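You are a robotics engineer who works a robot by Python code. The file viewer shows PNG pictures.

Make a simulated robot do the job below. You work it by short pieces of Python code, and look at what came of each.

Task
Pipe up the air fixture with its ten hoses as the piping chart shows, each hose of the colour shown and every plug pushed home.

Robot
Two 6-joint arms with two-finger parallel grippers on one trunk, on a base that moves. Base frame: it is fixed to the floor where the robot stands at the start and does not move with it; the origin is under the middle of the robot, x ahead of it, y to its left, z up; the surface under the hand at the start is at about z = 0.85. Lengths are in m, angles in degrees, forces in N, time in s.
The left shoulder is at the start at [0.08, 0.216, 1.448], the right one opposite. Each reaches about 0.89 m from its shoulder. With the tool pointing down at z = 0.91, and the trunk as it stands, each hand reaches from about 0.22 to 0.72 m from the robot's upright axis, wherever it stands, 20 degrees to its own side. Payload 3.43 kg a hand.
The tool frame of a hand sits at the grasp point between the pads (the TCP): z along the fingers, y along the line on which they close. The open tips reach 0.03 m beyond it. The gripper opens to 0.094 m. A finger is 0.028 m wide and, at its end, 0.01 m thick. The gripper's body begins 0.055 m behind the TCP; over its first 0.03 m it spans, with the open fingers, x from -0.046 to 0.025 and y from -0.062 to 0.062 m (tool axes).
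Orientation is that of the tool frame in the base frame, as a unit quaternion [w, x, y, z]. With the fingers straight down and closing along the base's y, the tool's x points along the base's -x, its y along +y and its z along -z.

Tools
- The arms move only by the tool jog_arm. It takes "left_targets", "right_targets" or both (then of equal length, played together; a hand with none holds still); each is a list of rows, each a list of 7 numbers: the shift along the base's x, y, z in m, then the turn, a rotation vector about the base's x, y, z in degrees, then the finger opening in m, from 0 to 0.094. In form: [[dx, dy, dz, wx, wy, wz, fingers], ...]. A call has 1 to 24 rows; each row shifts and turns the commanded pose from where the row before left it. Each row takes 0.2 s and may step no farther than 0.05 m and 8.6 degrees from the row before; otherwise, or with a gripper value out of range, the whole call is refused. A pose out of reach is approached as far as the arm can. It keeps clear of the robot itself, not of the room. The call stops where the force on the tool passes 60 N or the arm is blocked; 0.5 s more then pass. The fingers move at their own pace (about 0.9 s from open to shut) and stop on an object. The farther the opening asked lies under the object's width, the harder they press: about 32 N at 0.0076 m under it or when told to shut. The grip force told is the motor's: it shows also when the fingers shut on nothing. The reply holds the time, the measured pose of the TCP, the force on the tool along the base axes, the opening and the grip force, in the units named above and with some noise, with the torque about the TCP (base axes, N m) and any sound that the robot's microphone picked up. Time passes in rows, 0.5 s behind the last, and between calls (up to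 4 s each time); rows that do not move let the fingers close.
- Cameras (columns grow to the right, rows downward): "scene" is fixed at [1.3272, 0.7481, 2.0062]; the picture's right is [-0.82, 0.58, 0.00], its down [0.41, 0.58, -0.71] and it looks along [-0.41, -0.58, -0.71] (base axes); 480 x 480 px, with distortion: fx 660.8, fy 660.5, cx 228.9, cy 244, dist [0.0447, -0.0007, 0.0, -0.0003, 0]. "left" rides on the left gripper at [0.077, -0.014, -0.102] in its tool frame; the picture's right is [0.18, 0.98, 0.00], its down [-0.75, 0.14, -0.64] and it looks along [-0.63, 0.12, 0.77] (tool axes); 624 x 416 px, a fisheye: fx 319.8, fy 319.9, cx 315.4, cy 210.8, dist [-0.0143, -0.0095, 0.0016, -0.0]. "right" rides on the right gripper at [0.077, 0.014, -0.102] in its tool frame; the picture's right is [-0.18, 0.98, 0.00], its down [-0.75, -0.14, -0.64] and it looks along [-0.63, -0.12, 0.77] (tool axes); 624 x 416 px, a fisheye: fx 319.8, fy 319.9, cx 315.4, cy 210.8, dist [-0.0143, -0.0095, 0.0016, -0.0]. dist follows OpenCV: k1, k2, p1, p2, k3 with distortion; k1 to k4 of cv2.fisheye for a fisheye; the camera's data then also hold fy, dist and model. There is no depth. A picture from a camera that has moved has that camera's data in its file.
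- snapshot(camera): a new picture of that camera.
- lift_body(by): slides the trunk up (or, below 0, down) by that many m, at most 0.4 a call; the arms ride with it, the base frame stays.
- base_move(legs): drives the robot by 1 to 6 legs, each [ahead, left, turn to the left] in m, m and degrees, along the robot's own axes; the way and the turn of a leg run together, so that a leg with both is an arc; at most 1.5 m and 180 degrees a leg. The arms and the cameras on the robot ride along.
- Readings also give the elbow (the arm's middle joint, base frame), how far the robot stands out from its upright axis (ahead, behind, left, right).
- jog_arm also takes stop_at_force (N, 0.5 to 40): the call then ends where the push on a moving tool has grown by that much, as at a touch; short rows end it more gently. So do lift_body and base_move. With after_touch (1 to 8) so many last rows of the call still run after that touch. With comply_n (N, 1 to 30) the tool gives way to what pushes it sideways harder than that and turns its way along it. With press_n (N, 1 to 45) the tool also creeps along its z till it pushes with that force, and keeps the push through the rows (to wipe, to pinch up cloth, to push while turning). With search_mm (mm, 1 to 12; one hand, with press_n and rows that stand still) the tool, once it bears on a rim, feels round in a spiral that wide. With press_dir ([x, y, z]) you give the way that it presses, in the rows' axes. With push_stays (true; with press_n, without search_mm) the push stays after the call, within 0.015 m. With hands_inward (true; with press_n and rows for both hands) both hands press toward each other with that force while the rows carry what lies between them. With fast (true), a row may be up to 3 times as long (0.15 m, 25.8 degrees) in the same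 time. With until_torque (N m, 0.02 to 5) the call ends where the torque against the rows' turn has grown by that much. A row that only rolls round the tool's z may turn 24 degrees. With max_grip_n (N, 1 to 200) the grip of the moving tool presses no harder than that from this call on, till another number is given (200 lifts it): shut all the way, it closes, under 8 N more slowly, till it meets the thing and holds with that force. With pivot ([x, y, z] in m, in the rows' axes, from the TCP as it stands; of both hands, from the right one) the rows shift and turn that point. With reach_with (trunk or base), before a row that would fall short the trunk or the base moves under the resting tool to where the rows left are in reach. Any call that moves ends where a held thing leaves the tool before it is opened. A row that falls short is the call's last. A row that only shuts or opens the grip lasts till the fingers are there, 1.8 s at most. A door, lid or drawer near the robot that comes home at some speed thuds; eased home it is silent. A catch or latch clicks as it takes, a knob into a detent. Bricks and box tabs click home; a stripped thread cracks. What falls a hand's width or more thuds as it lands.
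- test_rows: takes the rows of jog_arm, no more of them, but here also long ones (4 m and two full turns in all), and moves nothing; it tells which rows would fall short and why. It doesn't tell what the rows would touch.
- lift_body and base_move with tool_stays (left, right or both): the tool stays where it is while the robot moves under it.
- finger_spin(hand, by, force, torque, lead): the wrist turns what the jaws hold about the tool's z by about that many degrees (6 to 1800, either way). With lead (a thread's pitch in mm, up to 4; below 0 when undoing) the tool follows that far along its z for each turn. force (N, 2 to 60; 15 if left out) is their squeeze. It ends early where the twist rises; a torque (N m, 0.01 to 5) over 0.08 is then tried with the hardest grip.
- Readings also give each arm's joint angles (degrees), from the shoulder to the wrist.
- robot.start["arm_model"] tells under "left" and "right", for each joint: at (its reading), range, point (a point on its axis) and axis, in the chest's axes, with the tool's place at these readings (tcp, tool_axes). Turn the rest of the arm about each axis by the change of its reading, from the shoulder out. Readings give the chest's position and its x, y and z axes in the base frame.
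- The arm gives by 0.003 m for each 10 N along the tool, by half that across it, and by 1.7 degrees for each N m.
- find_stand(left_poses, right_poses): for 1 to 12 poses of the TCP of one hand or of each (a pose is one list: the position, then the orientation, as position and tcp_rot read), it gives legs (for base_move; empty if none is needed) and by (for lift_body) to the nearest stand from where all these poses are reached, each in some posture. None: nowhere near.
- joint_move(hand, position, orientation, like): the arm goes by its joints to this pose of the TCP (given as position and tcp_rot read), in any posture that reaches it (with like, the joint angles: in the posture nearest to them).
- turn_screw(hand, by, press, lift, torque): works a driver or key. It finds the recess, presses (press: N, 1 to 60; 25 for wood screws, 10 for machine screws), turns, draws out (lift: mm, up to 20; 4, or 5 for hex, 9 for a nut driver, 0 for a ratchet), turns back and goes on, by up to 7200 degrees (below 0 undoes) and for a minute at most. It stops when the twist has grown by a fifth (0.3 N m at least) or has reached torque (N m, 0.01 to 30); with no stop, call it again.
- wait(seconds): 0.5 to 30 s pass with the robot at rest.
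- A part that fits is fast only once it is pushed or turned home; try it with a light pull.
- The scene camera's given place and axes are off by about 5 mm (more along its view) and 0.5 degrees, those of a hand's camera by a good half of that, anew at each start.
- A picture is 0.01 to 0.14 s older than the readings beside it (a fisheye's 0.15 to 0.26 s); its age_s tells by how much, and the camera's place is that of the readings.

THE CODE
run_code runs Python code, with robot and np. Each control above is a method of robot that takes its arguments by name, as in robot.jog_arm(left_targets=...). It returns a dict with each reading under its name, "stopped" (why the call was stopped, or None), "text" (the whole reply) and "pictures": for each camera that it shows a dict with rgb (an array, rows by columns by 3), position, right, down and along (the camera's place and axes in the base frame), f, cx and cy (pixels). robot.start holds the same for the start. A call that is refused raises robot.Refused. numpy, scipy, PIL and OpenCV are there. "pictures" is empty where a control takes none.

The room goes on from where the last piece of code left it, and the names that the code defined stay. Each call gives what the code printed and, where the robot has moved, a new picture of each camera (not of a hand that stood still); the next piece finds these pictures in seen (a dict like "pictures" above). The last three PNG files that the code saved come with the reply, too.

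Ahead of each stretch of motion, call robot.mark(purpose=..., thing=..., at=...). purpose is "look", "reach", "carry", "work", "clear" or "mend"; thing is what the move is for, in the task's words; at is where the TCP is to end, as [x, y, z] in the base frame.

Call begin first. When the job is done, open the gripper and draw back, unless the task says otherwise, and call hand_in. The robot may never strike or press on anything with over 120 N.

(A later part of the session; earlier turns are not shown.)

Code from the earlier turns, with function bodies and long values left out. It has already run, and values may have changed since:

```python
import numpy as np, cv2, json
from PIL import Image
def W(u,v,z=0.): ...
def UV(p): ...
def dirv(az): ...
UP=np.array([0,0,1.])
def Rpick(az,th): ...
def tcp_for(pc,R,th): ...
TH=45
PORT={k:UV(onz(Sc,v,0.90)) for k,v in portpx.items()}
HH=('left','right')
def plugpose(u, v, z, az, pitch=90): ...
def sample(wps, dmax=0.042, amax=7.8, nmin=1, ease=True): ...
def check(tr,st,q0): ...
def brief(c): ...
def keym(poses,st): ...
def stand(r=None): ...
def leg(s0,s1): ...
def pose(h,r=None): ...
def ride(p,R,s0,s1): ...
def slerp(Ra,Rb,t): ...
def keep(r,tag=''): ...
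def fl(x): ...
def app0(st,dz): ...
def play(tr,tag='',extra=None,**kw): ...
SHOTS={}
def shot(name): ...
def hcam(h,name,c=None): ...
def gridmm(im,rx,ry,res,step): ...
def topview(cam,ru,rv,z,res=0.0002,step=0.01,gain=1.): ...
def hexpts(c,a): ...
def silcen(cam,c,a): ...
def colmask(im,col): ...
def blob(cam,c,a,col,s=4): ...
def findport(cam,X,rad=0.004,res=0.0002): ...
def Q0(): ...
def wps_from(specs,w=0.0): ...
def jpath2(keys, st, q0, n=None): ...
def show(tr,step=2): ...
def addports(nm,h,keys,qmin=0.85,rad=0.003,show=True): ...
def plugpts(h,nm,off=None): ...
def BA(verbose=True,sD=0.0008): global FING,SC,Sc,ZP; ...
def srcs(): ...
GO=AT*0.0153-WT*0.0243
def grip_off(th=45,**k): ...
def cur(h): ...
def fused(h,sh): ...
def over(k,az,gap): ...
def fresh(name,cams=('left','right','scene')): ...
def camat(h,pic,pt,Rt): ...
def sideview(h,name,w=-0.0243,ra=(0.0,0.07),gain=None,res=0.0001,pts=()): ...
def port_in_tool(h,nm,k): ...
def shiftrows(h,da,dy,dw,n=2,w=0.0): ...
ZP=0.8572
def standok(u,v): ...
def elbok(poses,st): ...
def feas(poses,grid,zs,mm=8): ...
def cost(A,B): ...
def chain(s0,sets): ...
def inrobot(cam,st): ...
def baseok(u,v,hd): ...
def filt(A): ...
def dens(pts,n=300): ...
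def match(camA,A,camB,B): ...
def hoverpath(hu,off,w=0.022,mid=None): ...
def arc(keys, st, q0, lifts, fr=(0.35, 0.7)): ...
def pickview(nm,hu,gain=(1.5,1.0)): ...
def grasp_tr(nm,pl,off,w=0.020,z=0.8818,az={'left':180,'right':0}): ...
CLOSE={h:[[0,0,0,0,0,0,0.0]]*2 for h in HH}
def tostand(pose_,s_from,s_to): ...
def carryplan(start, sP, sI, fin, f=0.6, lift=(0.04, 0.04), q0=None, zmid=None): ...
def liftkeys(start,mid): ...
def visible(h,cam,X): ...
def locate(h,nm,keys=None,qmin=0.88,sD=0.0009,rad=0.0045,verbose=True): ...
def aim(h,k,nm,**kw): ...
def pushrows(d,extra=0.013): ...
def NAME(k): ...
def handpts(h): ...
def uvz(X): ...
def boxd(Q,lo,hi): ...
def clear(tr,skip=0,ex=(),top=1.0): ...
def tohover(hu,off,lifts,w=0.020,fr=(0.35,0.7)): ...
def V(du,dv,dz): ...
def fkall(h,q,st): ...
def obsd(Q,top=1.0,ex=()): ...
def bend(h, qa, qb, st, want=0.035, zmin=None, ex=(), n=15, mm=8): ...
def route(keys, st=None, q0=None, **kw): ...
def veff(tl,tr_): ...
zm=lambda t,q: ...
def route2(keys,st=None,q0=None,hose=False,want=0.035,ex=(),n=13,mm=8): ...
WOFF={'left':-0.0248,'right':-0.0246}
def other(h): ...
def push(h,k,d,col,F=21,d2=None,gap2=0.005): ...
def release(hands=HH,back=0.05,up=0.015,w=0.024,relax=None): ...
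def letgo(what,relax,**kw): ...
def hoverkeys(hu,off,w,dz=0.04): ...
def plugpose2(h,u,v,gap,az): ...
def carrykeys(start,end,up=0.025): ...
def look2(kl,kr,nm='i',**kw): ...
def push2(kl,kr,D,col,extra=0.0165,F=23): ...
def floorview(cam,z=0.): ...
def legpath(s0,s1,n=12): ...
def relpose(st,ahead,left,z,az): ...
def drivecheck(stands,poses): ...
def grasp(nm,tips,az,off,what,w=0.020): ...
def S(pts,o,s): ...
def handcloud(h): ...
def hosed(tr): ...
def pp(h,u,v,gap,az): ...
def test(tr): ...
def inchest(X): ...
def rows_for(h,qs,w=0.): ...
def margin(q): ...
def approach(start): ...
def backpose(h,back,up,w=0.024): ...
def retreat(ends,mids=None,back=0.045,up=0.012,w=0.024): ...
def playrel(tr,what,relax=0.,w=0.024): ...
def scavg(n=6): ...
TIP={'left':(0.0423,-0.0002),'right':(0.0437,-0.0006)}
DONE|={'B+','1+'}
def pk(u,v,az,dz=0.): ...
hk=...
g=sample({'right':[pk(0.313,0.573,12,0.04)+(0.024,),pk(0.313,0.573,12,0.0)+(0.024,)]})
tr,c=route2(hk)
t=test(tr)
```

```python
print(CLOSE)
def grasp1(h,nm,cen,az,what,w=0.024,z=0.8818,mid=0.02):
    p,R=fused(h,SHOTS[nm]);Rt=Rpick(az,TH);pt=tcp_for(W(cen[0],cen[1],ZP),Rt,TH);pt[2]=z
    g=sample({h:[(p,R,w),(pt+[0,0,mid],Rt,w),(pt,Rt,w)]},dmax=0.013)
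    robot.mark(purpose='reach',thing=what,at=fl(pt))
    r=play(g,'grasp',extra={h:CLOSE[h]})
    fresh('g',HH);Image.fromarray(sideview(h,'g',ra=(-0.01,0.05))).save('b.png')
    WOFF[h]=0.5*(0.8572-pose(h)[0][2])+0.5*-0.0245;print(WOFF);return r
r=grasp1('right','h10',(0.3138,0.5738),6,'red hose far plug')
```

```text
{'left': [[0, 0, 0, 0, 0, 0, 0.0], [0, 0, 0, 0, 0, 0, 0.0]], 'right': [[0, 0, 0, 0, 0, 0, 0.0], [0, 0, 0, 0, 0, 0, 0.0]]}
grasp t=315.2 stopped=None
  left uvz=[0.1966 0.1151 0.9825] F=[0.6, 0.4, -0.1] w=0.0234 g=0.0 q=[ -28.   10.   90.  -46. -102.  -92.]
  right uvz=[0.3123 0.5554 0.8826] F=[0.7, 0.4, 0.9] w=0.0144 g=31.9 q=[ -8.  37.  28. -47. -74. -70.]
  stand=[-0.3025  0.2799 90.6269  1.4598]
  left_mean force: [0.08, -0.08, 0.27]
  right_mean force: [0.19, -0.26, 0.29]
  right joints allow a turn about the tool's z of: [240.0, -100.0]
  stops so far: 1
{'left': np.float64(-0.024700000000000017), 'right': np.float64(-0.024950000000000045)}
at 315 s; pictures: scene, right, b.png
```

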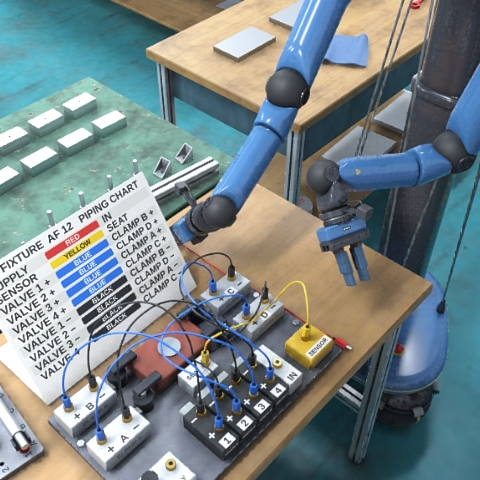

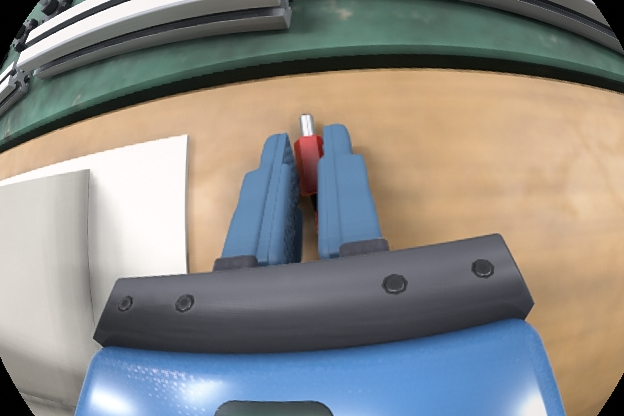

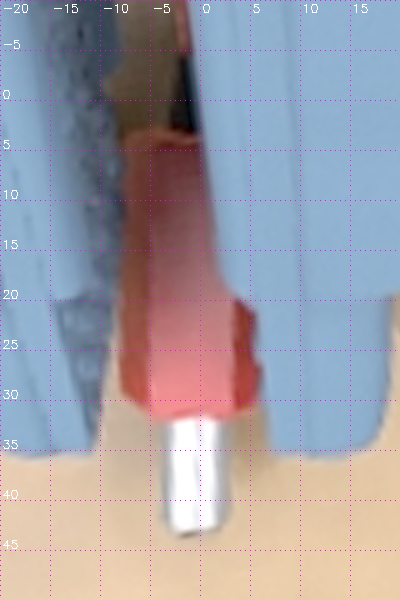

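```python
TIP['right']=(0.0434,-0.0007)
Rw=[cur('right'),pk(0.285,0.572,2,0.025),pk(0.19,0.583,-11,0.05),pk(0.105,0.615,-19,0.065),pk(0.055,0.655,-22,0.07)]
g=sample({'right':[x+(0.,) for x in Rw]},dmax=0.005,ease=False);n=np.array([0.2857,0.066])
for p,R in zip(g['right'][0],g['right'][1].as_matrix()):
    f=UV(p+R@GO)[:2];d=f-n;L=np.linalg.norm(d)
    if L>0.499: n=f-d/L*0.499
azn=np.degrees(np.arctan2(*(n-f)));print(n,azn)
l0=cur('left');l1=pk(n[0]-0.003,n[1]-0.005,azn+2,0.06)
Lw=[(l0[0]+(l1[0]-l0[0])*s,slerp(l0[1],l1[1],s)) for s in(0,0.03,0.3,0.7,1)]
tr=sample({'left':[x+(0.024,) for x in Lw],'right':[x+(0.,) for x in Rw]},dmax=0.028);c=check(tr,stand(),Q0());print(len(tr['left'][0]),brief(c));show(tr,1);hosed(tr);print(clear(tr,skip=2));t=test(tr)
g=sample({'left':[l1+(0.024,),pk(n[0],n[1],azn,0.0)+(0.024,)]});hosed(g);print(clear(g))
```

```text
[0.2489 0.1952] 157.1317770795863
13 {'m': np.float64(4.8), 'mm': {'left': np.float64(13.0), 'right': np.float64(5.0)}, 'jump': np.float64(11.79), 'gap': np.float64(0.15), 'elb': np.float64(1.1), 'sing': np.float64(74.2), 'qe': {'left': array([-34.,  24.,  62., -44., -96., -78.]), 'right': array([   3.,   -3.,  100.,  -45., -109.,  -80.])}}
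0 [0.202 0.101 0.958] [0.314 0.571 0.858] span 0.493
1 [0.202 0.101 0.958] [0.302 0.571 0.87 ] span 0.488
2 [0.204 0.104 0.957] [0.281 0.572 0.884] span 0.480
3 [0.206 0.109 0.955] [0.256 0.574 0.893] span 0.472
4 [0.209 0.116 0.951] [0.229 0.577 0.899] span 0.465
5 [0.213 0.124 0.948] [0.202 0.581 0.905] span 0.459
6 [0.217 0.132 0.944] [0.177 0.586 0.91 ] span 0.457
7 [0.222 0.142 0.939] [0.152 0.594 0.915] span 0.458
8 [0.228 0.153 0.934] [0.127 0.604 0.919] span 0.462
9 [0.233 0.164 0.929] [0.104 0.616 0.922] span 0.470
10 [0.238 0.175 0.924] [0.083 0.63  0.925] span 0.481
11 [0.244 0.186 0.919] [0.063 0.647 0.927] span 0.496
12 [0.246 0.19  0.917] [0.055 0.655 0.927] span 0.503
left {'2+': (0.131, 12), '4+': (0.217, 12), '4-': (0.22, 12), '2-': (0.305, 12), '3-': (0.267, 12), '3+': (0.277, 12), 'Y': (0.034, 12), 'C-': (0.096, 12), 'D-': (0.071, 12)}
right {'2+': (0.174, 0), '4+': (0.17, 0), '4-': (0.202, 0), '2-': (0.31, 0), '3-': (0.293, 0), '3+': (0.337, 0), 'Y': (0.186, 0), 'C-': (0.054, 0), 'D-': (0.155, 0)}
{'left': {'table': np.float64(0.045), 'fix': np.float64(0.041), 'chart': np.float64(0.207), 'plug': ('D-', np.float64(0.053))}, 'right': {'table': np.float64(0.012), 'fix': np.float64(0.098), 'chart': np.float64(0.056), 'plug': ('C-', np.float64(0.062))}}
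every row is in reach
left {'2+': (0.124, 2), '4+': (0.217, 0), '4-': (0.219, 1), '2-': (0.303, 2), '3-': (0.267, 0), '3+': (0.277, 1), 'Y': (0.034, 0), 'C-': (0.09, 3), 'D-': (0.06, 3)}
{'left': {'table': np.float64(-0.015), 'fix': np.float64(0.035), 'chart': np.float64(0.181), 'plug': ('D-', np.float64(0.052))}}
at 315 s; pictures: scene
```

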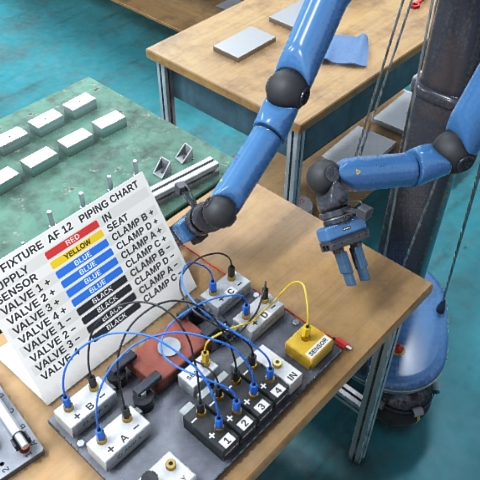

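```python
Lw=[(l0[0]+(l1[0]-l0[0])*s,slerp(l0[1],l1[1],s)) for s in(0,0.0,0.08,0.55,1)]
tr=sample({'left':[x+(0.024,) for x in Lw],'right':[x+(0.,) for x in Rw]},dmax=0.028);c=check(tr,stand(),Q0());print(len(tr['left'][0]),brief(c));t=test(tr)
if c['m']>3 and c['gap']>0.155 and 'every row is in reach' in t['text']:
    robot.mark(purpose='carry',thing='red hose (draw it clear of the base plate by its far plug)',at=fl(tr['right'][0][-1]))
    r=play(tr,'draw')
```

```text
13 {'m': np.float64(4.8), 'mm': {'left': np.float64(13.0), 'right': np.float64(5.0)}, 'jump': np.float64(11.79), 'gap': np.float64(0.16), 'elb': np.float64(1.1), 'sing': np.float64(74.2), 'qe': {'left': array([-34.,  24.,  62., -44., -96., -78.]), 'right': array([   3.,   -3.,  100.,  -45., -109.,  -80.])}}
every row is in reach
draw t=318.1 stopped=None
  left uvz=[0.2395 0.2042 0.9418] F=[-0.1, -0.4, 0.0] w=0.0234 g=0.0 q=[-34.  24.  62. -44. -96. -78.]
  right uvz=[0.0612 0.6412 0.9538] F=[1.4, -0.1, 0.0] w=0.0144 g=31.8 q=[   3.   -3.  100.  -44. -109.  -81.]
  stand=[-0.3024  0.2798 90.6269  1.4598]
  left joints allow a turn about the tool's z of: [90.0, -250.0]
  right joints allow a turn about the tool's z of: [250.0, -90.0]
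  stops so far: 1
at 318 s; pictures: scene, right, left
```

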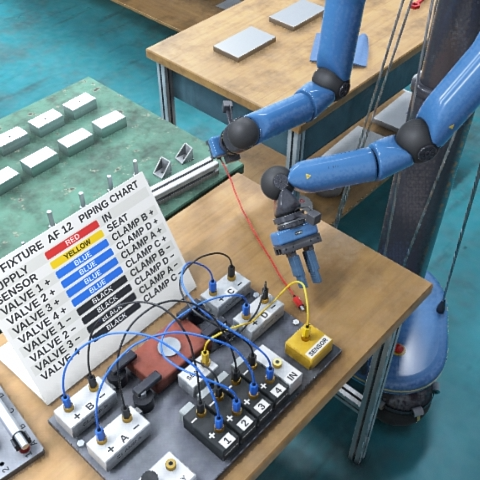

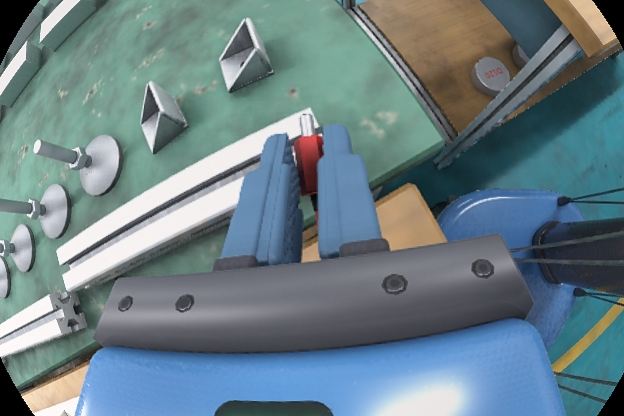

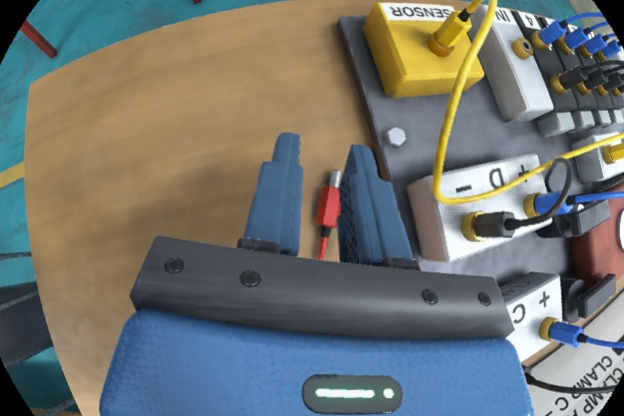

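```python
fresh('h11');print(UV(fused('left',SHOTS['h11'])[0]))
Image.fromarray(topview(hcam('left','h11'),(0.21,0.32),(0.15,0.25),ZP,res=0.00012,step=0.005,gain=1.5)).save('a.png')
```

```text
[0.2397 0.2041 0.9412]
at 318 s; pictures: a.png
```

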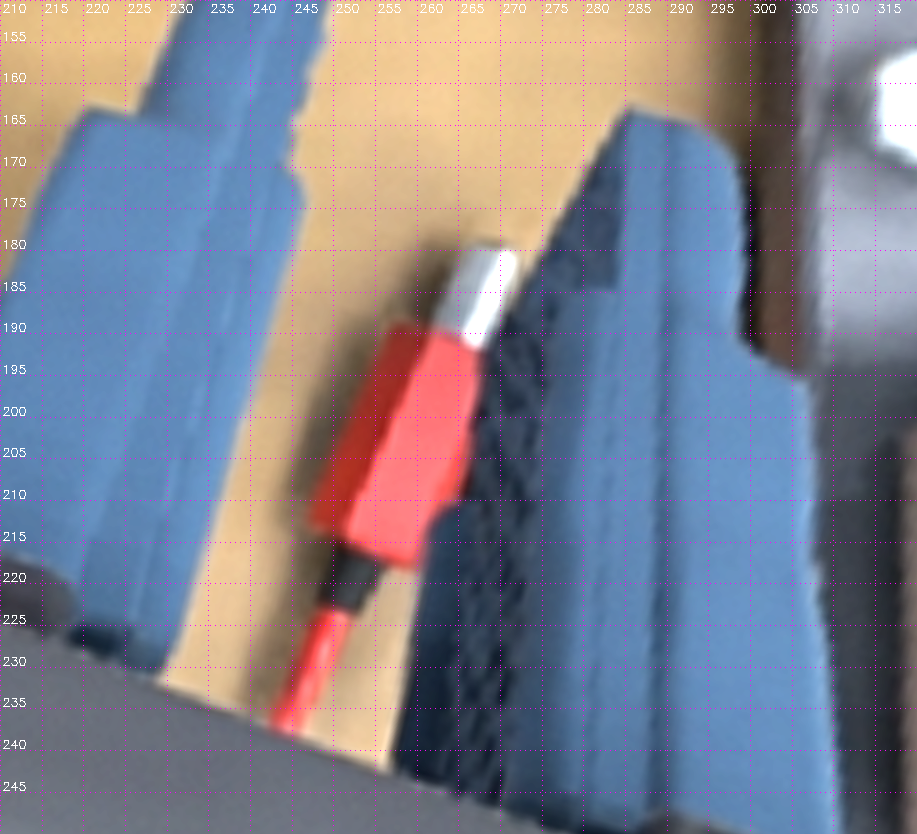

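```python
cen=(0.2581,0.205)
g=sample({'left':[cur('left')+(0.024,),pk(*cen,156.5,0.025)+(0.024,),pk(*cen,156.5,0.0)+(0.024,)],'right':[cur('right')+(0.,)]*3});hosed(g);c=check(g,stand(),Q0());print(brief(c))
if c['m']>3 and c['gap']>0.155:
    r=grasp1('left','h11',cen,156.5,'red hose near plug',mid=0.025)
```

```text
left {'2+': (0.116, 2), '4+': (0.212, 1), '4-': (0.213, 2), '2-': (0.295, 2), '3-': (0.259, 2), '3+': (0.272, 2), 'Y': (0.034, 1), 'C-': (0.079, 3), 'D-': (0.055, 3)}
right {'2+': (0.381, 0), '4+': (0.376, 0), '4-': (0.414, 0), '2-': (0.525, 0), '3-': (0.49, 0), '3+': (0.539, 0), 'Y': (0.349, 0), 'C-': (0.267, 0), 'D-': (0.34, 0)}
{'m': np.float64(5.74), 'mm': {'left': np.float64(17.0), 'right': np.float64(6.0)}, 'jump': np.float64(11.28), 'gap': np.float64(0.18), 'elb': np.float64(1.1), 'sing': np.float64(82.88), 'qe': {'left': array([-35.,  32.,  37., -44., -83., -68.]), 'right': array([   3.,   -3.,  100.,  -44., -109.,  -81.])}}
grasp t=320.3 stopped=None
  left uvz=[0.2538 0.2193 0.882 ] F=[-0.3, -0.4, -0.6] w=0.0146 g=31.9 q=[-35.  33.  36. -44. -83. -67.]
  right uvz=[0.0612 0.6413 0.9537] F=[0.8, 0.0, -0.2] w=0.0144 g=31.8 q=[   3.   -3.  100.  -44. -109.  -81.]
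  stand=[-0.3026  0.28   90.6269  1.4598]
  left_mean force: [0.15, -0.68, -0.11]
  right_mean force: [0.66, 0.05, -0.5]
  left joints allow a turn about the tool's z of: [100.0, -240.0]
  stops so far: 1
{'left': np.float64(-0.024650000000000023), 'right': np.float64(-0.024950000000000045)}
at 320 s; pictures: scene, left, b.png
```

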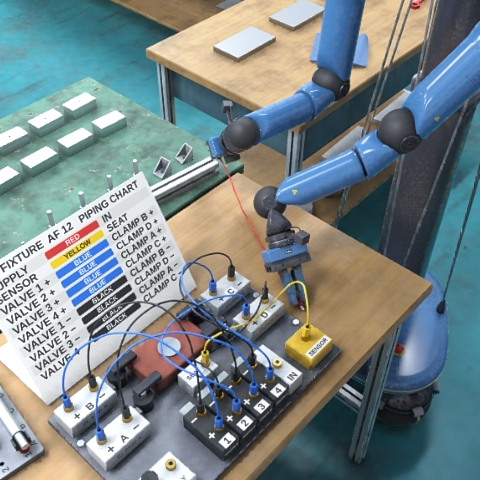

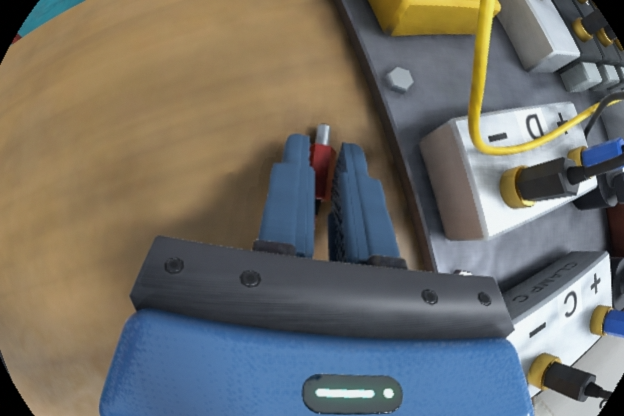

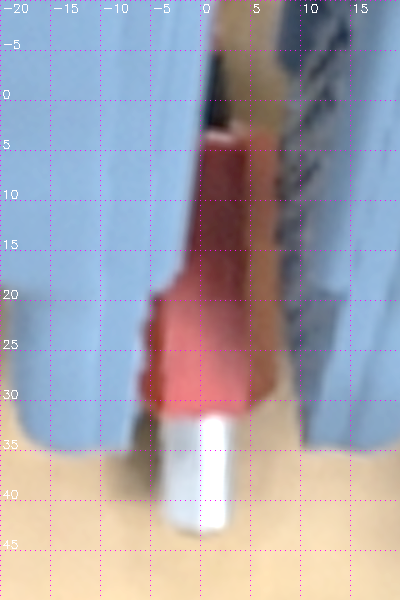

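```python
TIP['left']=(0.0432,-0.0004)
st=stand()
CPR={'left':(0.465,0.27,1.05,-15),'right':(0.41,-0.015,1.05,3)}
CP={h:relpose(st,*CPR[h]) for h in HH}
ck={'left':[cur('left')+(0.,),(cur('left')[0]+UP*0.022+dirv(-60)*0.008,cur('left')[1],0.),CP['left']+(0.,)],
    'right':[cur('right')+(0.,),(cur('right')[0]+UP*0.004+dirv(165)*0.018,cur('right')[1],0.),CP['right']+(0.,)]}
tr,c=route2(ck,hose=True,mm=6);t=test(tr);hosed(tr)
sF=(0.365,-0.35,11,st[3]);VIA=(-0.315,-0.27,42,st[3])
drivecheck([st,VIA,sF],CP)
print([[round(keym([(h,plugpose2(h,*PORT[k][:2],g,a)) for g in(-0.02,0.014,0.06)],sF)) for a in azs] for h,k,azs in(('left','SUPPLY',(-10,0,10)),('right','IN',(5,15,20)))])
for nm in('f5','f4'):
    pass
Image.fromarray(np.hstack([topview(hcam('right','f5'),(0.70,0.82),(0.06,0.16),z,res=0.0002,step=0.01,gain=1.3) for z in(0.9122,0.925)])).save('a.png')
```

```text
hose bottom [[0.157, 0.832], [0.163, 0.832], [0.172, 0.835], [0.181, 0.848], [0.181, 0.876], [0.165, 0.918], [0.134, 0.968]]
19 {'m': np.float64(3.22), 'mm': {'left': np.float64(15.0), 'right': np.float64(3.0)}, 'jump': np.float64(11.38), 'gap': np.float64(0.16), 'elb': np.float64(1.1), 'sing': np.float64(79.53), 'qe': {'left': array([ 24., -15., 132.,  27., -80., -35.]), 'right': array([-50., -14., 131., -31., -84.,  41.])}}
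0 [0.26  0.205 0.858] [0.055 0.655 0.929] span 0.500
3 [0.248 0.182 0.882] [0.074 0.608 0.936] span 0.463
6 [0.239 0.145 0.889] [0.1   0.552 0.946] span 0.435
9 [0.233 0.108 0.899] [0.126 0.481 0.967] span 0.393
12 [0.224 0.069 0.925] [0.139 0.404 0.995] span 0.352
15 [0.198 0.028 0.981] [0.129 0.334 1.026] span 0.317
18 [0.159 0.005 1.05 ] [0.108 0.291 1.05 ] span 0.290
{'left': {'table': 0.008, 'fix': 0.038, 'chart': 0.209, 'plug': ('D-', 0.053)}, 'right': {'table': 0.06, 'fix': 0.185, 'chart': 0.233, 'plug': ('C-', 0.188)}}
every row is in reach
left {'2+': (0.116, 0), '4+': (0.219, 2), '4-': (0.213, 0), '2-': (0.294, 0), '3-': (0.258, 4), '3+': (0.267, 8), 'Y': (0.022, 5), 'C-': (0.078, 0), 'D-': (0.053, 0)}
right {'2+': (0.286, 14), '4+': (0.338, 14), '4-': (0.37, 14), '2-': (0.46, 14), '3-': (0.424, 15), '3+': (0.452, 16), 'Y': (0.212, 16), 'C-': (0.206, 13), 'D-': (0.228, 15)}
base: table leg 0.403 red leg 0.488 ok True
left min clearance 0.074 [[0.16, 0.0], [0.16, -0.04], [0.18, -0.08], [0.2, -0.11], [0.4, -0.08], [0.59, -0.02], [0.72, 0.05]]
right min clearance 0.053 [[0.11, 0.29], [0.03, 0.22], [-0.03, 0.12], [-0.05, 0.04], [0.12, 0.02], [0.3, 0.03], [0.43, 0.06]]
[[32, 29, 28], [11, 15, 17]]
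at 320 s; pictures: scene, a.png
```

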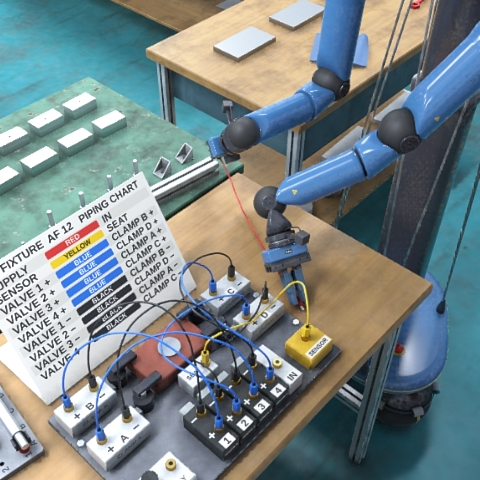

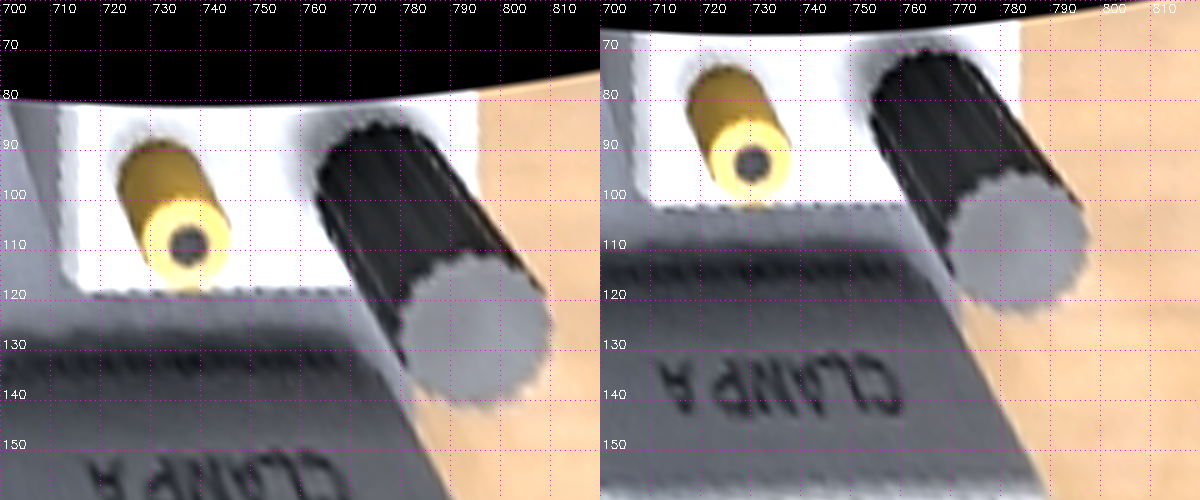

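```python
ck={'left':[cur('left')+(0.,),(cur('left')[0]+UP*0.02+dirv(-90)*0.006,cur('left')[1],0.),(cur('left')[0]+UP*0.05+dirv(-135)*0.04,cur('left')[1],0.),CP['left']+(0.,)],
    'right':[cur('right')+(0.,),(cur('right')[0]+UP*0.002+dirv(170)*0.014,cur('right')[1],0.),(cur('right')[0]+UP*0.006+dirv(170)*0.045,cur('right')[1],0.),CP['right']+(0.,)]}
tr,c=route2(ck,hose=True,mm=6,want=0.05);t=test(tr);hosed(tr);show(tr,1)
```

```text
hose bottom [[0.147, 0.84], [0.145, 0.851], [0.146, 0.858], [0.151, 0.871], [0.152, 0.896], [0.147, 0.93], [0.134, 0.968]]
22 {'m': np.float64(0.13), 'mm': {'left': np.float64(13.0), 'right': np.float64(0.0)}, 'jump': np.float64(17.97), 'gap': np.float64(0.15), 'elb': np.float64(1.1), 'sing': np.float64(76.58), 'qe': {'left': array([ 24., -15., 132.,  27., -80., -35.]), 'right': array([-50., -14., 131., -31., -84.,  41.])}}
0 [0.26  0.205 0.858] [0.055 0.655 0.929] span 0.500
3 [0.225 0.166 0.911] [0.068 0.601 0.937] span 0.463
6 [0.205 0.136 0.92 ] [0.085 0.565 0.947] span 0.446
9 [0.196 0.11  0.926] [0.098 0.509 0.968] span 0.413
12 [0.201 0.085 0.94 ] [0.103 0.445 0.989] span 0.377
15 [0.198 0.053 0.975] [0.104 0.383 1.01 ] span 0.344
18 [0.18  0.022 1.018] [0.107 0.327 1.031] span 0.314
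21 [0.159 0.005 1.05 ] [0.108 0.291 1.05 ] span 0.290
{'left': {'table': 0.039, 'fix': 0.061, 'chart': 0.238, 'plug': ('D-', 0.076)}, 'right': {'table': 0.063, 'fix': 0.222, 'chart': 0.236, 'plug': ('C-', 0.217)}}
every row is in reach
left {'2+': (0.116, 0), '4+': (0.219, 1), '4-': (0.213, 0), '2-': (0.294, 0), '3-': (0.259, 0), '3+': (0.272, 0), 'Y': (0.045, 1), 'C-': (0.078, 0), 'D-': (0.053, 0)}
right {'2+': (0.305, 19), '4+': (0.35, 2), '4-': (0.39, 2), '2-': (0.479, 20), '3-': (0.431, 21), '3+': (0.457, 21), 'Y': (0.22, 21), 'C-': (0.238, 16), 'D-': (0.245, 21)}
0 [0.26  0.205 0.858] [0.055 0.655 0.929] span 0.500
1 [0.253 0.205 0.88 ] [0.058 0.639 0.932] span 0.479
2 [0.233 0.179 0.907] [0.063 0.613 0.935] span 0.467
3 [0.225 0.166 0.911] [0.068 0.601 0.937] span 0.463
4 [0.218 0.156 0.914] [0.074 0.592 0.939] span 0.460
5 [0.211 0.146 0.917] [0.08  0.58  0.942] span 0.454
6 [0.205 0.136 0.92 ] [0.085 0.565 0.947] span 0.446
7 [0.2   0.127 0.923] [0.091 0.548 0.953] span 0.437
8 [0.197 0.118 0.924] [0.095 0.529 0.96 ] span 0.425
9 [0.196 0.11  0.926] [0.098 0.509 0.968] span 0.413
10 [0.197 0.102 0.928] [0.1   0.488 0.975] span 0.401
11 [0.199 0.094 0.933] [0.102 0.466 0.983] span 0.388
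12 [0.201 0.085 0.94 ] [0.103 0.445 0.989] span 0.377
13 [0.202 0.076 0.949] [0.103 0.424 0.996] span 0.366
14 [0.201 0.065 0.961] [0.104 0.404 1.003] span 0.355
15 [0.198 0.053 0.975] [0.104 0.383 1.01 ] span 0.344
16 [0.194 0.042 0.99 ] [0.105 0.363 1.016] span 0.334
17 [0.187 0.031 1.004] [0.106 0.344 1.024] span 0.324
18 [0.18  0.022 1.018] [0.107 0.327 1.031] span 0.314
19 [0.172 0.014 1.032] [0.108 0.311 1.038] span 0.304
20 [0.163 0.007 1.045] [0.108 0.296 1.047] span 0.294
21 [0.159 0.005 1.05 ] [0.108 0.291 1.05 ] span 0.290
at 320 s; pictures: scene
```

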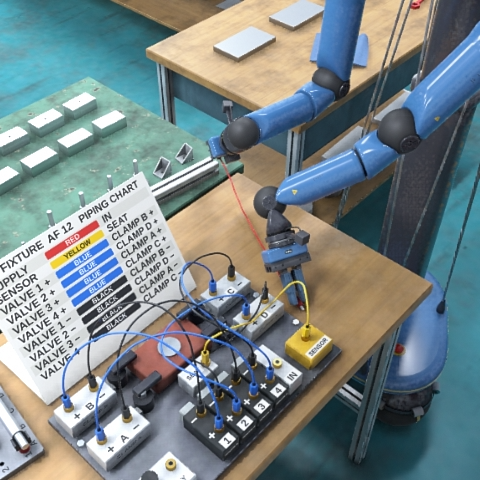

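```python
import io,contextlib
res_=[]
for up_,out_,rb,raz in[(0.035,0.015,0.012,120),(0.04,0.02,0.015,110),(0.045,0.015,0.02,100),(0.035,0.01,0.02,120)]:
    ck={'left':[cur('left')+(0.,),(cur('left')[0]+UP*up_+dirv(-100)*out_,cur('left')[1],0.),CP['left']+(0.,)],
        'right':[cur('right')+(0.,),(cur('right')[0]+UP*0.002+dirv(raz)*rb,cur('right')[1],0.),CP['right']+(0.,)]}
    with contextlib.redirect_stdout(io.StringIO()): tr,c=route2(ck,hose=True,mm=6,want=0.05)
    print(up_,out_,len(tr['left'][0]),brief(c));hosed({'left':tr['left']});print(clear({'left':tr['left']},skip=3));res_.append((tr,c))
```

```text
0.035 0.015 20 {'m': np.float64(5.23), 'mm': {'left': np.float64(15.0), 'right': np.float64(5.0)}, 'jump': np.float64(15.2), 'gap': np.float64(0.17), 'elb': np.float64(1.1), 'sing': np.float64(80.03), 'qe': {'left': array([ 24., -15., 132.,  27., -80., -35.]), 'right': array([-50., -14., 131., -31., -84.,  41.])}}
left {'2+': (0.116, 0), '4+': (0.22, 0), '4-': (0.213, 0), '2-': (0.294, 0), '3-': (0.259, 0), '3+': (0.272, 0), 'Y': (0.045, 1), 'C-': (0.078, 0), 'D-': (0.053, 0)}
{'left': {'table': np.float64(0.033), 'fix': np.float64(0.055), 'chart': np.float64(0.227), 'plug': ('D-', np.float64(0.071))}}
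0.04 0.02 20 {'m': np.float64(5.47), 'mm': {'left': np.float64(15.0), 'right': np.float64(5.0)}, 'jump': np.float64(15.96), 'gap': np.float64(0.17), 'elb': np.float64(1.1), 'sing': np.float64(78.21), 'qe': {'left': array([ 24., -15., 132.,  27., -80., -35.]), 'right': array([-50., -14., 131., -31., -84.,  41.])}}
left {'2+': (0.116, 0), '4+': (0.22, 0), '4-': (0.213, 0), '2-': (0.294, 0), '3-': (0.259, 0), '3+': (0.272, 0), 'Y': (0.046, 1), 'C-': (0.078, 0), 'D-': (0.053, 0)}
{'left': {'table': np.float64(0.034), 'fix': np.float64(0.057), 'chart': np.float64(0.229), 'plug': ('D-', np.float64(0.071))}}
0.045 0.015 20 {'m': np.float64(5.54), 'mm': {'left': np.float64(15.0), 'right': np.float64(6.0)}, 'jump': np.float64(15.7), 'gap': np.float64(0.17), 'elb': np.float64(1.1), 'sing': np.float64(80.03), 'qe': {'left': array([ 24., -15., 132.,  27., -80., -35.]), 'right': array([-50., -14., 131., -31., -84.,  41.])}}
left {'2+': (0.116, 0), '4+': (0.219, 1), '4-': (0.213, 0), '2-': (0.294, 0), '3-': (0.259, 0), '3+': (0.272, 0), 'Y': (0.042, 1), 'C-': (0.078, 0), 'D-': (0.053, 0)}
{'left': {'table': np.float64(0.034), 'fix': np.float64(0.05), 'chart': np.float64(0.219), 'plug': ('D-', np.float64(0.068))}}
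0.035 0.01 20 {'m': np.float64(4.67), 'mm': {'left': np.float64(15.0), 'right': np.float64(5.0)}, 'jump': np.float64(14.57), 'gap': np.float64(0.16), 'elb': np.float64(1.1), 'sing': np.float64(79.51), 'qe': {'left': array([ 24., -15., 132.,  27., -80., -35.]), 'right': array([-50., -14., 131., -31., -84.,  41.])}}
left {'2+': (0.116, 0), '4+': (0.218, 1), '4-': (0.213, 0), '2-': (0.294, 0), '3-': (0.259, 0), '3+': (0.272, 0), 'Y': (0.042, 1), 'C-': (0.078, 0), 'D-': (0.053, 0)}
{'left': {'table': np.float64(0.027), 'fix': np.float64(0.046), 'chart': np.float64(0.216), 'plug': ('D-', np.float64(0.064))}}
at 320 s; pictures: none, as the robot has not moved
```

```python
tr,c=res_[1];show(tr,2);t=test(tr)
if 'every row is in reach' in t['text']:
    robot.mark(purpose='carry',thing='red hose (SUPPLY to IN)',at=fl(tr['left'][0][-1]))
    r=play(tr,'lift');fresh('l10');Image.fromarray(SHOTS['l10']['pics']['scene']['rgb']).save('a.png')
    if not r['stopped'] and 'out of reach' not in r['text']:
        robot.mark(purpose='carry',thing='red hose (SUPPLY to IN)',at=fl(ride(*pose('left'),stand(),sF)[0]))
        r=keep(robot.base_move(legs=[leg(stand(),VIA),leg(VIA,sF)]),'drive')
```

```text
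0 [0.26  0.205 0.858] [0.055 0.655 0.929] span 0.500
2 [0.235 0.197 0.902] [0.075 0.644 0.934] span 0.476
4 [0.219 0.164 0.914] [0.095 0.61  0.947] span 0.464
6 [0.206 0.138 0.923] [0.112 0.569 0.962] span 0.442
8 [0.204 0.118 0.926] [0.126 0.522 0.975] span 0.415
10 [0.211 0.1   0.928] [0.135 0.475 0.988] span 0.387
12 [0.217 0.08  0.936] [0.137 0.428 0.999] span 0.363
14 [0.216 0.055 0.955] [0.133 0.384 1.012] span 0.344
16 [0.199 0.027 0.991] [0.125 0.339 1.027] span 0.322
18 [0.167 0.008 1.039] [0.111 0.298 1.046] span 0.296
19 [0.159 0.005 1.05 ] [0.108 0.291 1.05 ] span 0.290
every row is in reach
lift t=325.2 stopped=None
  left uvz=[ 0.1331 -0.0023  1.0651] F=[0.2, 0.7, -0.6] w=0.0146 g=31.3 q=[ 24. -15. 132.  28. -80. -36.]
  right uvz=[0.0837 0.2913 1.0637] F=[-0.8, 0.6, -0.1] w=0.0144 g=31.2 q=[-50. -14. 130. -32. -84.  41.]
  stand=[-0.3027  0.2798 90.6269  1.4598]
  left joints allow a turn about the tool's z of: [130.0, -200.0]
  right joints allow a turn about the tool's z of: [130.0, -210.0]
  stops so far: 1
drive t=333.3 stopped=None
  left uvz=[0.718 0.022 1.066] F=[-0.1, 0.1, -0.6] w=0.0146 g=32.0 q=[ 25. -16. 132.  28. -80. -36.]
  right uvz=[0.4203 0.0286 1.0645] F=[-0.6, -0.5, -0.2] w=0.0144 g=31.5 q=[-50. -14. 130. -32. -84.  41.]
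  stand=[ 0.3601 -0.3521 11.3294  1.4596]
  stops so far: 1
at 334 s; pictures: scene, right, left, a.png
```

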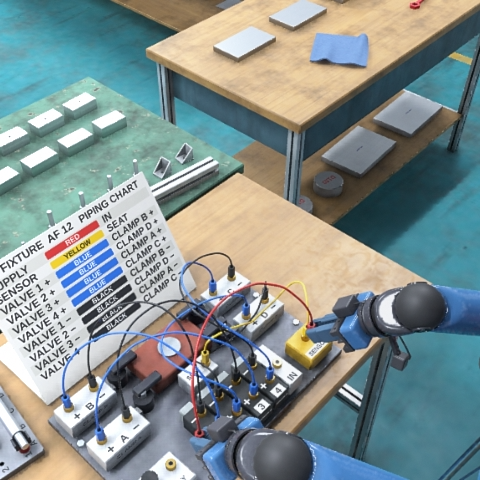

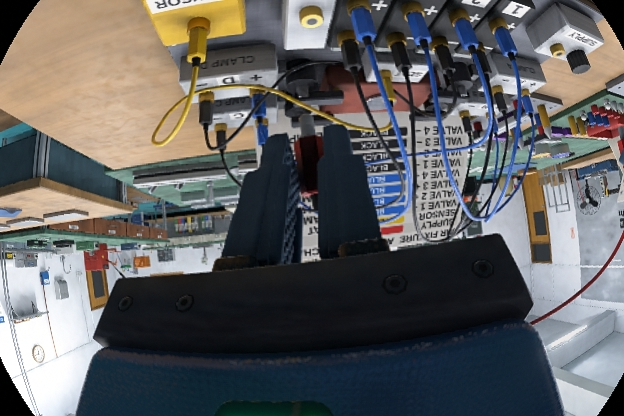

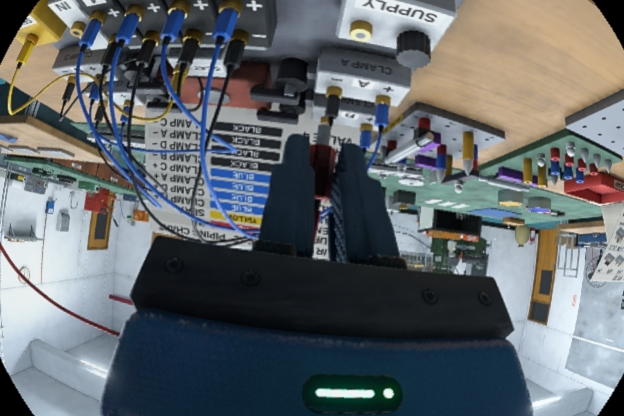

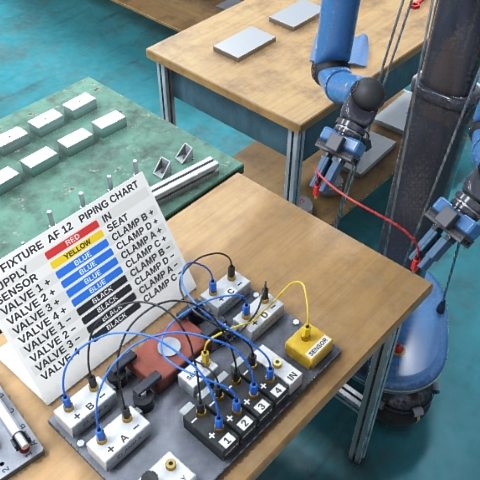

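```python
keep(robot.wait(seconds=0.5),'rest')
ka,kb=PORT['SUPPLY'],PORT['IN']
wp={'left':[cur('left')+(0.,),pp('left',0.731,0.088,0.05,-1),pp('left',ka[0],ka[1],0.014,0)],
    'right':[cur('right')+(0.,),pp('right',0.44,0.091,0.05,15),pp('right',kb[0],kb[1],0.014,15)]}
tr=sample(wp,dmax=0.03);c=check(tr,stand(),Q0());print(brief(c));show(tr,1);hosed(tr);print(clear(tr));print(np.round(c['Q']['right'][:,0]));t=test(tr)
if c['m']>2 and c['gap']>0.15 and 'every row is in reach' in t['text']:
    robot.mark(purpose='carry',thing='red hose (SUPPLY to IN)',at=fl(tr['left'][0][-1]))
    r=play(tr,'hover')
```

```text
rest t=334.1 stopped=None
  left uvz=[0.7196 0.0226 1.0645] F=[0.3, -0.5, -0.6] w=0.0146 g=31.5 q=[ 25. -16. 132.  28. -80. -36.]
  right uvz=[0.4217 0.029  1.0637] F=[0.7, 0.7, -0.1] w=0.0144 g=32.1 q=[-50. -14. 130. -32. -84.  41.]
  stand=[ 0.3629 -0.3518 11.3399  1.4598]
  left_mean force: [0.07, -0.05, -0.05]
  right_mean force: [0.38, 0.33, -0.1]
  stops so far: 1
{'m': np.float64(8.61), 'mm': {'left': np.float64(18.0), 'right': np.float64(9.0)}, 'jump': np.float64(5.92), 'gap': np.float64(0.29), 'elb': np.float64(1.1), 'sing': np.float64(61.31), 'qe': {'left': array([ 19., -10., 110.,  24., -61., -35.]), 'right': array([-42., -10., 109., -29., -65.,  42.])}}
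0 [0.718 0.047 1.049] [0.428 0.053 1.048] span 0.290
1 [0.721 0.057 1.036] [0.431 0.062 1.035] span 0.291
2 [0.726 0.073 1.013] [0.436 0.077 1.012] span 0.291
3 [0.732 0.088 0.989] [0.441 0.091 0.989] span 0.291
4 [0.737 0.102 0.964] [0.446 0.104 0.964] span 0.291
5 [0.739 0.107 0.954] [0.448 0.109 0.954] span 0.291
left {'2+': (0.106, 5), '4+': (0.194, 5), '4-': (0.217, 5), '2-': (0.143, 4), '3-': (0.12, 5), '3+': (0.128, 5), 'Y': (0.22, 4), 'C-': (0.346, 4), 'D-': (0.351, 5)}
right {'2+': (0.115, 5), '4+': (0.019, 5), '4-': (0.039, 5), '2-': (0.119, 5), '3-': (0.074, 5), '3+': (0.067, 5), 'Y': (0.065, 5), 'C-': (0.231, 5), 'D-': (0.104, 5)}
{'left': {'table': np.float64(0.073), 'fix': np.float64(0.023), 'chart': np.float64(0.312), 'plug': ('1+', np.float64(0.066))}, 'right': {'table': np.float64(0.073), 'fix': np.float64(0.023), 'chart': np.float64(0.306), 'plug': ('4+', np.float64(0.007))}}
[-50. -48. -46. -44. -42. -42.]
every row is in reach
hover t=336.2 stopped=None
  left uvz=[0.7395 0.0853 0.9684] F=[-0.5, 0.3, 0.4] w=0.0146 g=31.9 q=[ 19.  -9. 109.  24. -62. -34.]
  right uvz=[0.441  0.0851 0.9693] F=[0.0, -0.5, 0.1] w=0.0144 g=32.3 q=[-42. -10. 109. -30. -65.  43.]
  stand=[ 0.3632 -0.3518 11.3422  1.4598]
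  left joints allow a turn about the tool's z of: [130.0, -200.0]
  right joints allow a turn about the tool's z of: [130.0, -210.0]
  stops so far: 1
at 337 s; pictures: scene, right, left
```

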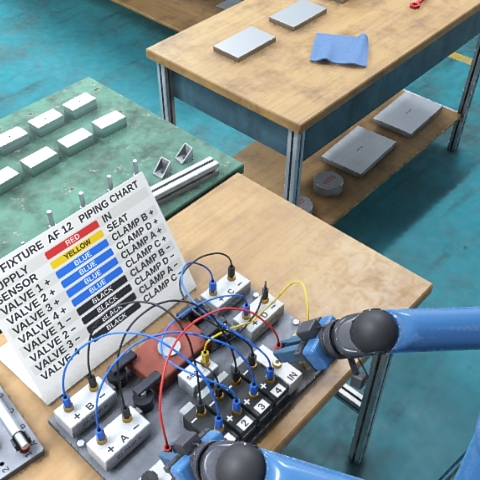

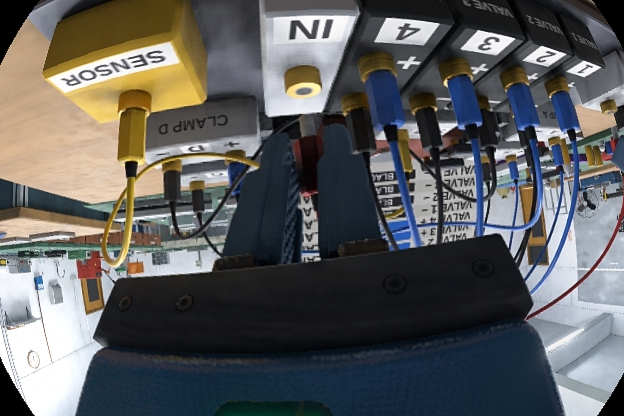

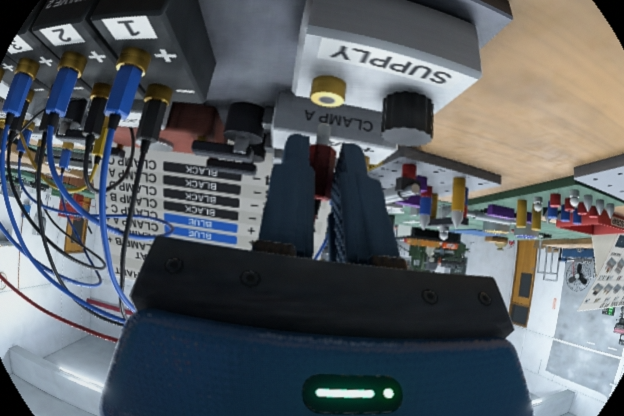

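```python
D=look2('SUPPLY','IN')
```

```text
left ports [('SUPPLY', 0.97)] res [0. 0.] d mm [ 0.5 -0.1  0.5 -0.  -0.   0. ]
   left SUPPLY tip->port (u,v,z) mm [ -0.7  -2.1 -13.2] port a,y,w [ 56.4  -1.1 -22.6] tilt [-0.1  0.2]
right ports [('IN', 0.97)] res [-0. -0.] d mm [-0.3  0.2 -0.5  0.   0.  -0. ]
   right IN tip->port (u,v,z) mm [  0.8   0.1 -13.2] port a,y,w [ 56.6   0.1 -25.3] tilt [-0.2 -0.1]
at 337 s; pictures: a.png
```

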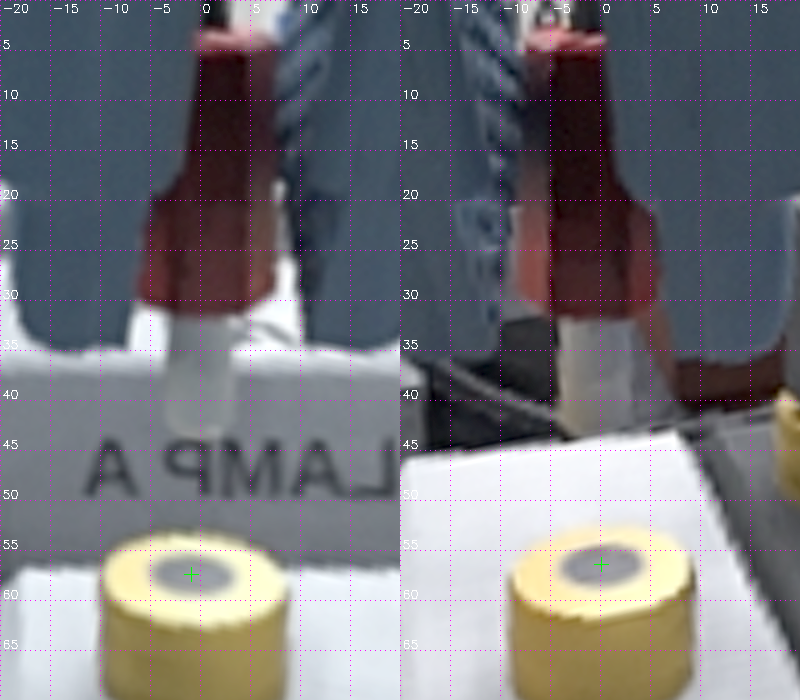

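```python
D['left']=D['left']+dirv(0)*0.0003
r=push2('SUPPLY','IN',D,'red')
```

```text
push t=339.9 stopped=stopped in row 13 (right hand): the force on the tool changed by as much as was asked; the commanded pose now lies on the row's line, as far along as the tool got
  left uvz=[0.7376 0.0812 0.9406] F=[-1.0, 0.0, 4.4] w=0.0146 g=32.0 q=[ 20. -10. 104.  27. -56. -38.]
  right uvz=[0.4414 0.0842 0.941 ] F=[-3.1, 2.9, 4.2] w=0.0144 g=31.7 q=[-43. -10. 104. -33. -59.  48.]
  stand=[ 0.3607 -0.3547 11.3346  1.4603]
  left joints allow a turn about the tool's z of: [130.0, -210.0]
  right joints allow a turn about the tool's z of: [120.0, -220.0]
  heard: snap, snap
  stops so far: 1
  stopped in row 13 (right hand): the force on the tool changed by as much as was asked; the commanded pose now lies on the row's line, as far along as the tool got
  home z [0.9417, 0.9419] torque [[-0.12, 0.04, -0.04], [-0.04, 0.02, -0.08]]
at 340 s; pictures: scene, right, left, a.png
```

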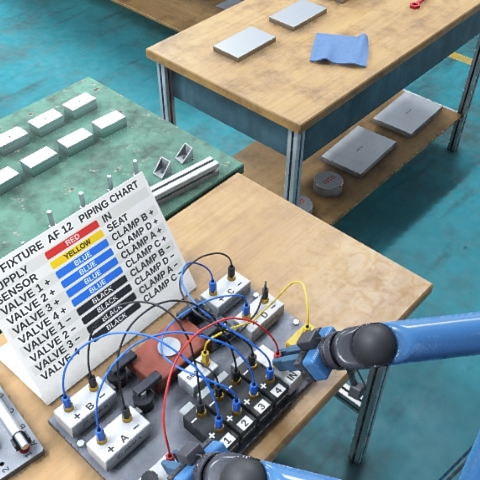

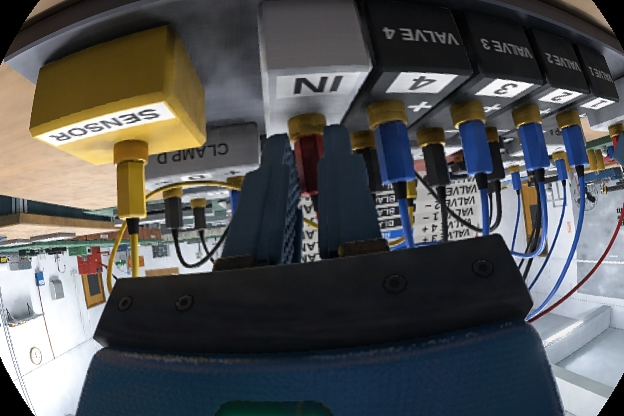

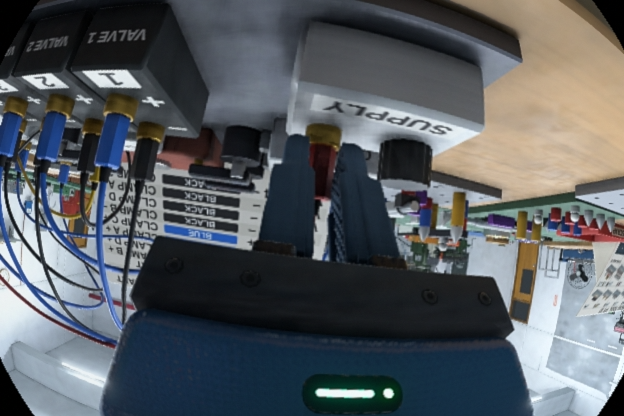

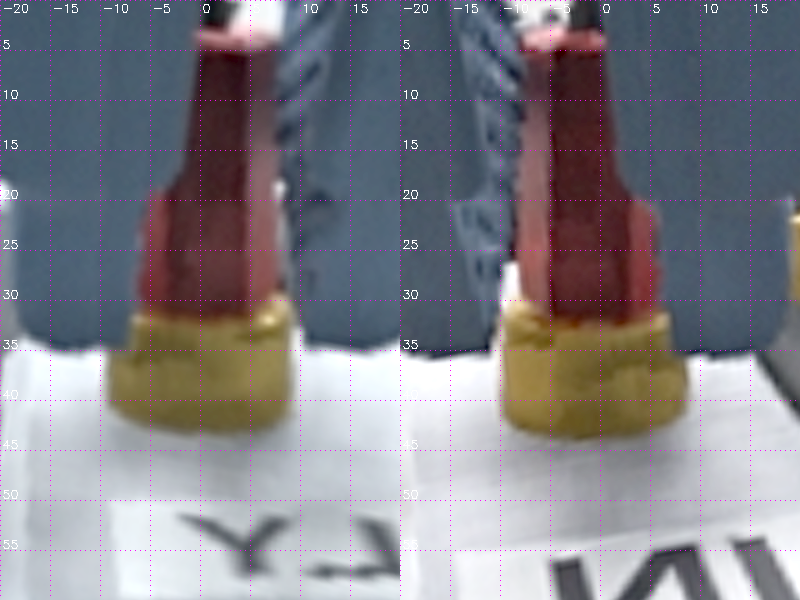

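```python
DONE|={'SUPPLY','IN'}
ends={'left':plugpose(0.745,-0.02,1.045,0),'right':plugpose(0.375,0.0,1.05,15)}
mid={'left':plugpose(0.74,0.035,0.995,0),'right':plugpose(0.42,0.04,0.995,15)}
tr=retreat(ends,mid);c=check(tr,stand(),Q0());print(brief(c));show(tr,1);hosed(tr);print(np.round(c['Q']['right'][:,:3]).tolist(),np.round(c['Q']['left'][:,:3]).tolist());t=test(tr)
if c['m']>2 and 'every row is in reach' in t['text']:
    r=playrel(tr,'red hose (SUPPLY to IN)')
```

```text
{'m': np.float64(1.41), 'mm': {'left': np.float64(11.0), 'right': np.float64(1.0)}, 'jump': np.float64(6.3), 'gap': np.float64(0.28), 'elb': np.float64(1.1), 'sing': np.float64(55.39), 'qe': {'left': array([ 39., -22., 136.,  33., -83., -45.]), 'right': array([-56., -26., 139., -34., -83.,  47.])}}
0 [0.738 0.106 0.926] [0.448 0.108 0.927] span 0.290
1 [0.737 0.096 0.942] [0.446 0.098 0.943] span 0.291
2 [0.737 0.077 0.966] [0.441 0.08  0.966] span 0.297
3 [0.739 0.053 0.983] [0.431 0.057 0.983] span 0.308
4 [0.74  0.029 1.   ] [0.416 0.035 1.   ] span 0.324
5 [0.742 0.008 1.018] [0.4   0.019 1.019] span 0.342
6 [ 0.744 -0.012  1.037] [0.383 0.005 1.041] span 0.362
7 [ 0.745 -0.02   1.045] [ 0.375 -0.     1.05 ] span 0.371
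left {'2+': (0.104, 0), '4+': (0.197, 0), '4-': (0.216, 0), '2-': (0.142, 0), '3-': (0.122, 0), '3+': (0.128, 0), 'Y': (0.223, 0), 'C-': (0.354, 0), 'D-': (0.346, 0)}
right {'2+': (0.115, 0), '4+': (0.019, 0), '4-': (0.038, 0), '2-': (0.119, 0), '3-': (0.074, 0), '3+': (0.067, 0), 'Y': (0.057, 0), 'C-': (0.234, 0), 'D-': (0.108, 0)}
[[-43.0, -10.0, 103.0], [-44.0, -11.0, 107.0], [-47.0, -13.0, 113.0], [-49.0, -16.0, 119.0], [-52.0, -19.0, 125.0], [-54.0, -22.0, 131.0], [-55.0, -25.0, 137.0], [-56.0, -26.0, 139.0]] [[19.0, -10.0, 104.0], [20.0, -11.0, 108.0], [23.0, -14.0, 114.0], [26.0, -16.0, 120.0], [29.0, -18.0, 125.0], [33.0, -20.0, 130.0], [37.0, -22.0, 134.0], [39.0, -22.0, 136.0]]
left hand would fall short: row 5, 6, 7 (row 5: the arm would meet the robot's body; short by 0.026 m and 0.0 degrees; no clear posture reaches the last pose from here; it does with the base 0.0 m ahead and 0.1 to the left; it does with the tool turned by [9.0, 10.0, -7.0] degrees about the base axes; with reach_with the robot looks for a place from which the rows are in reach)
at 340 s; pictures: scene
```

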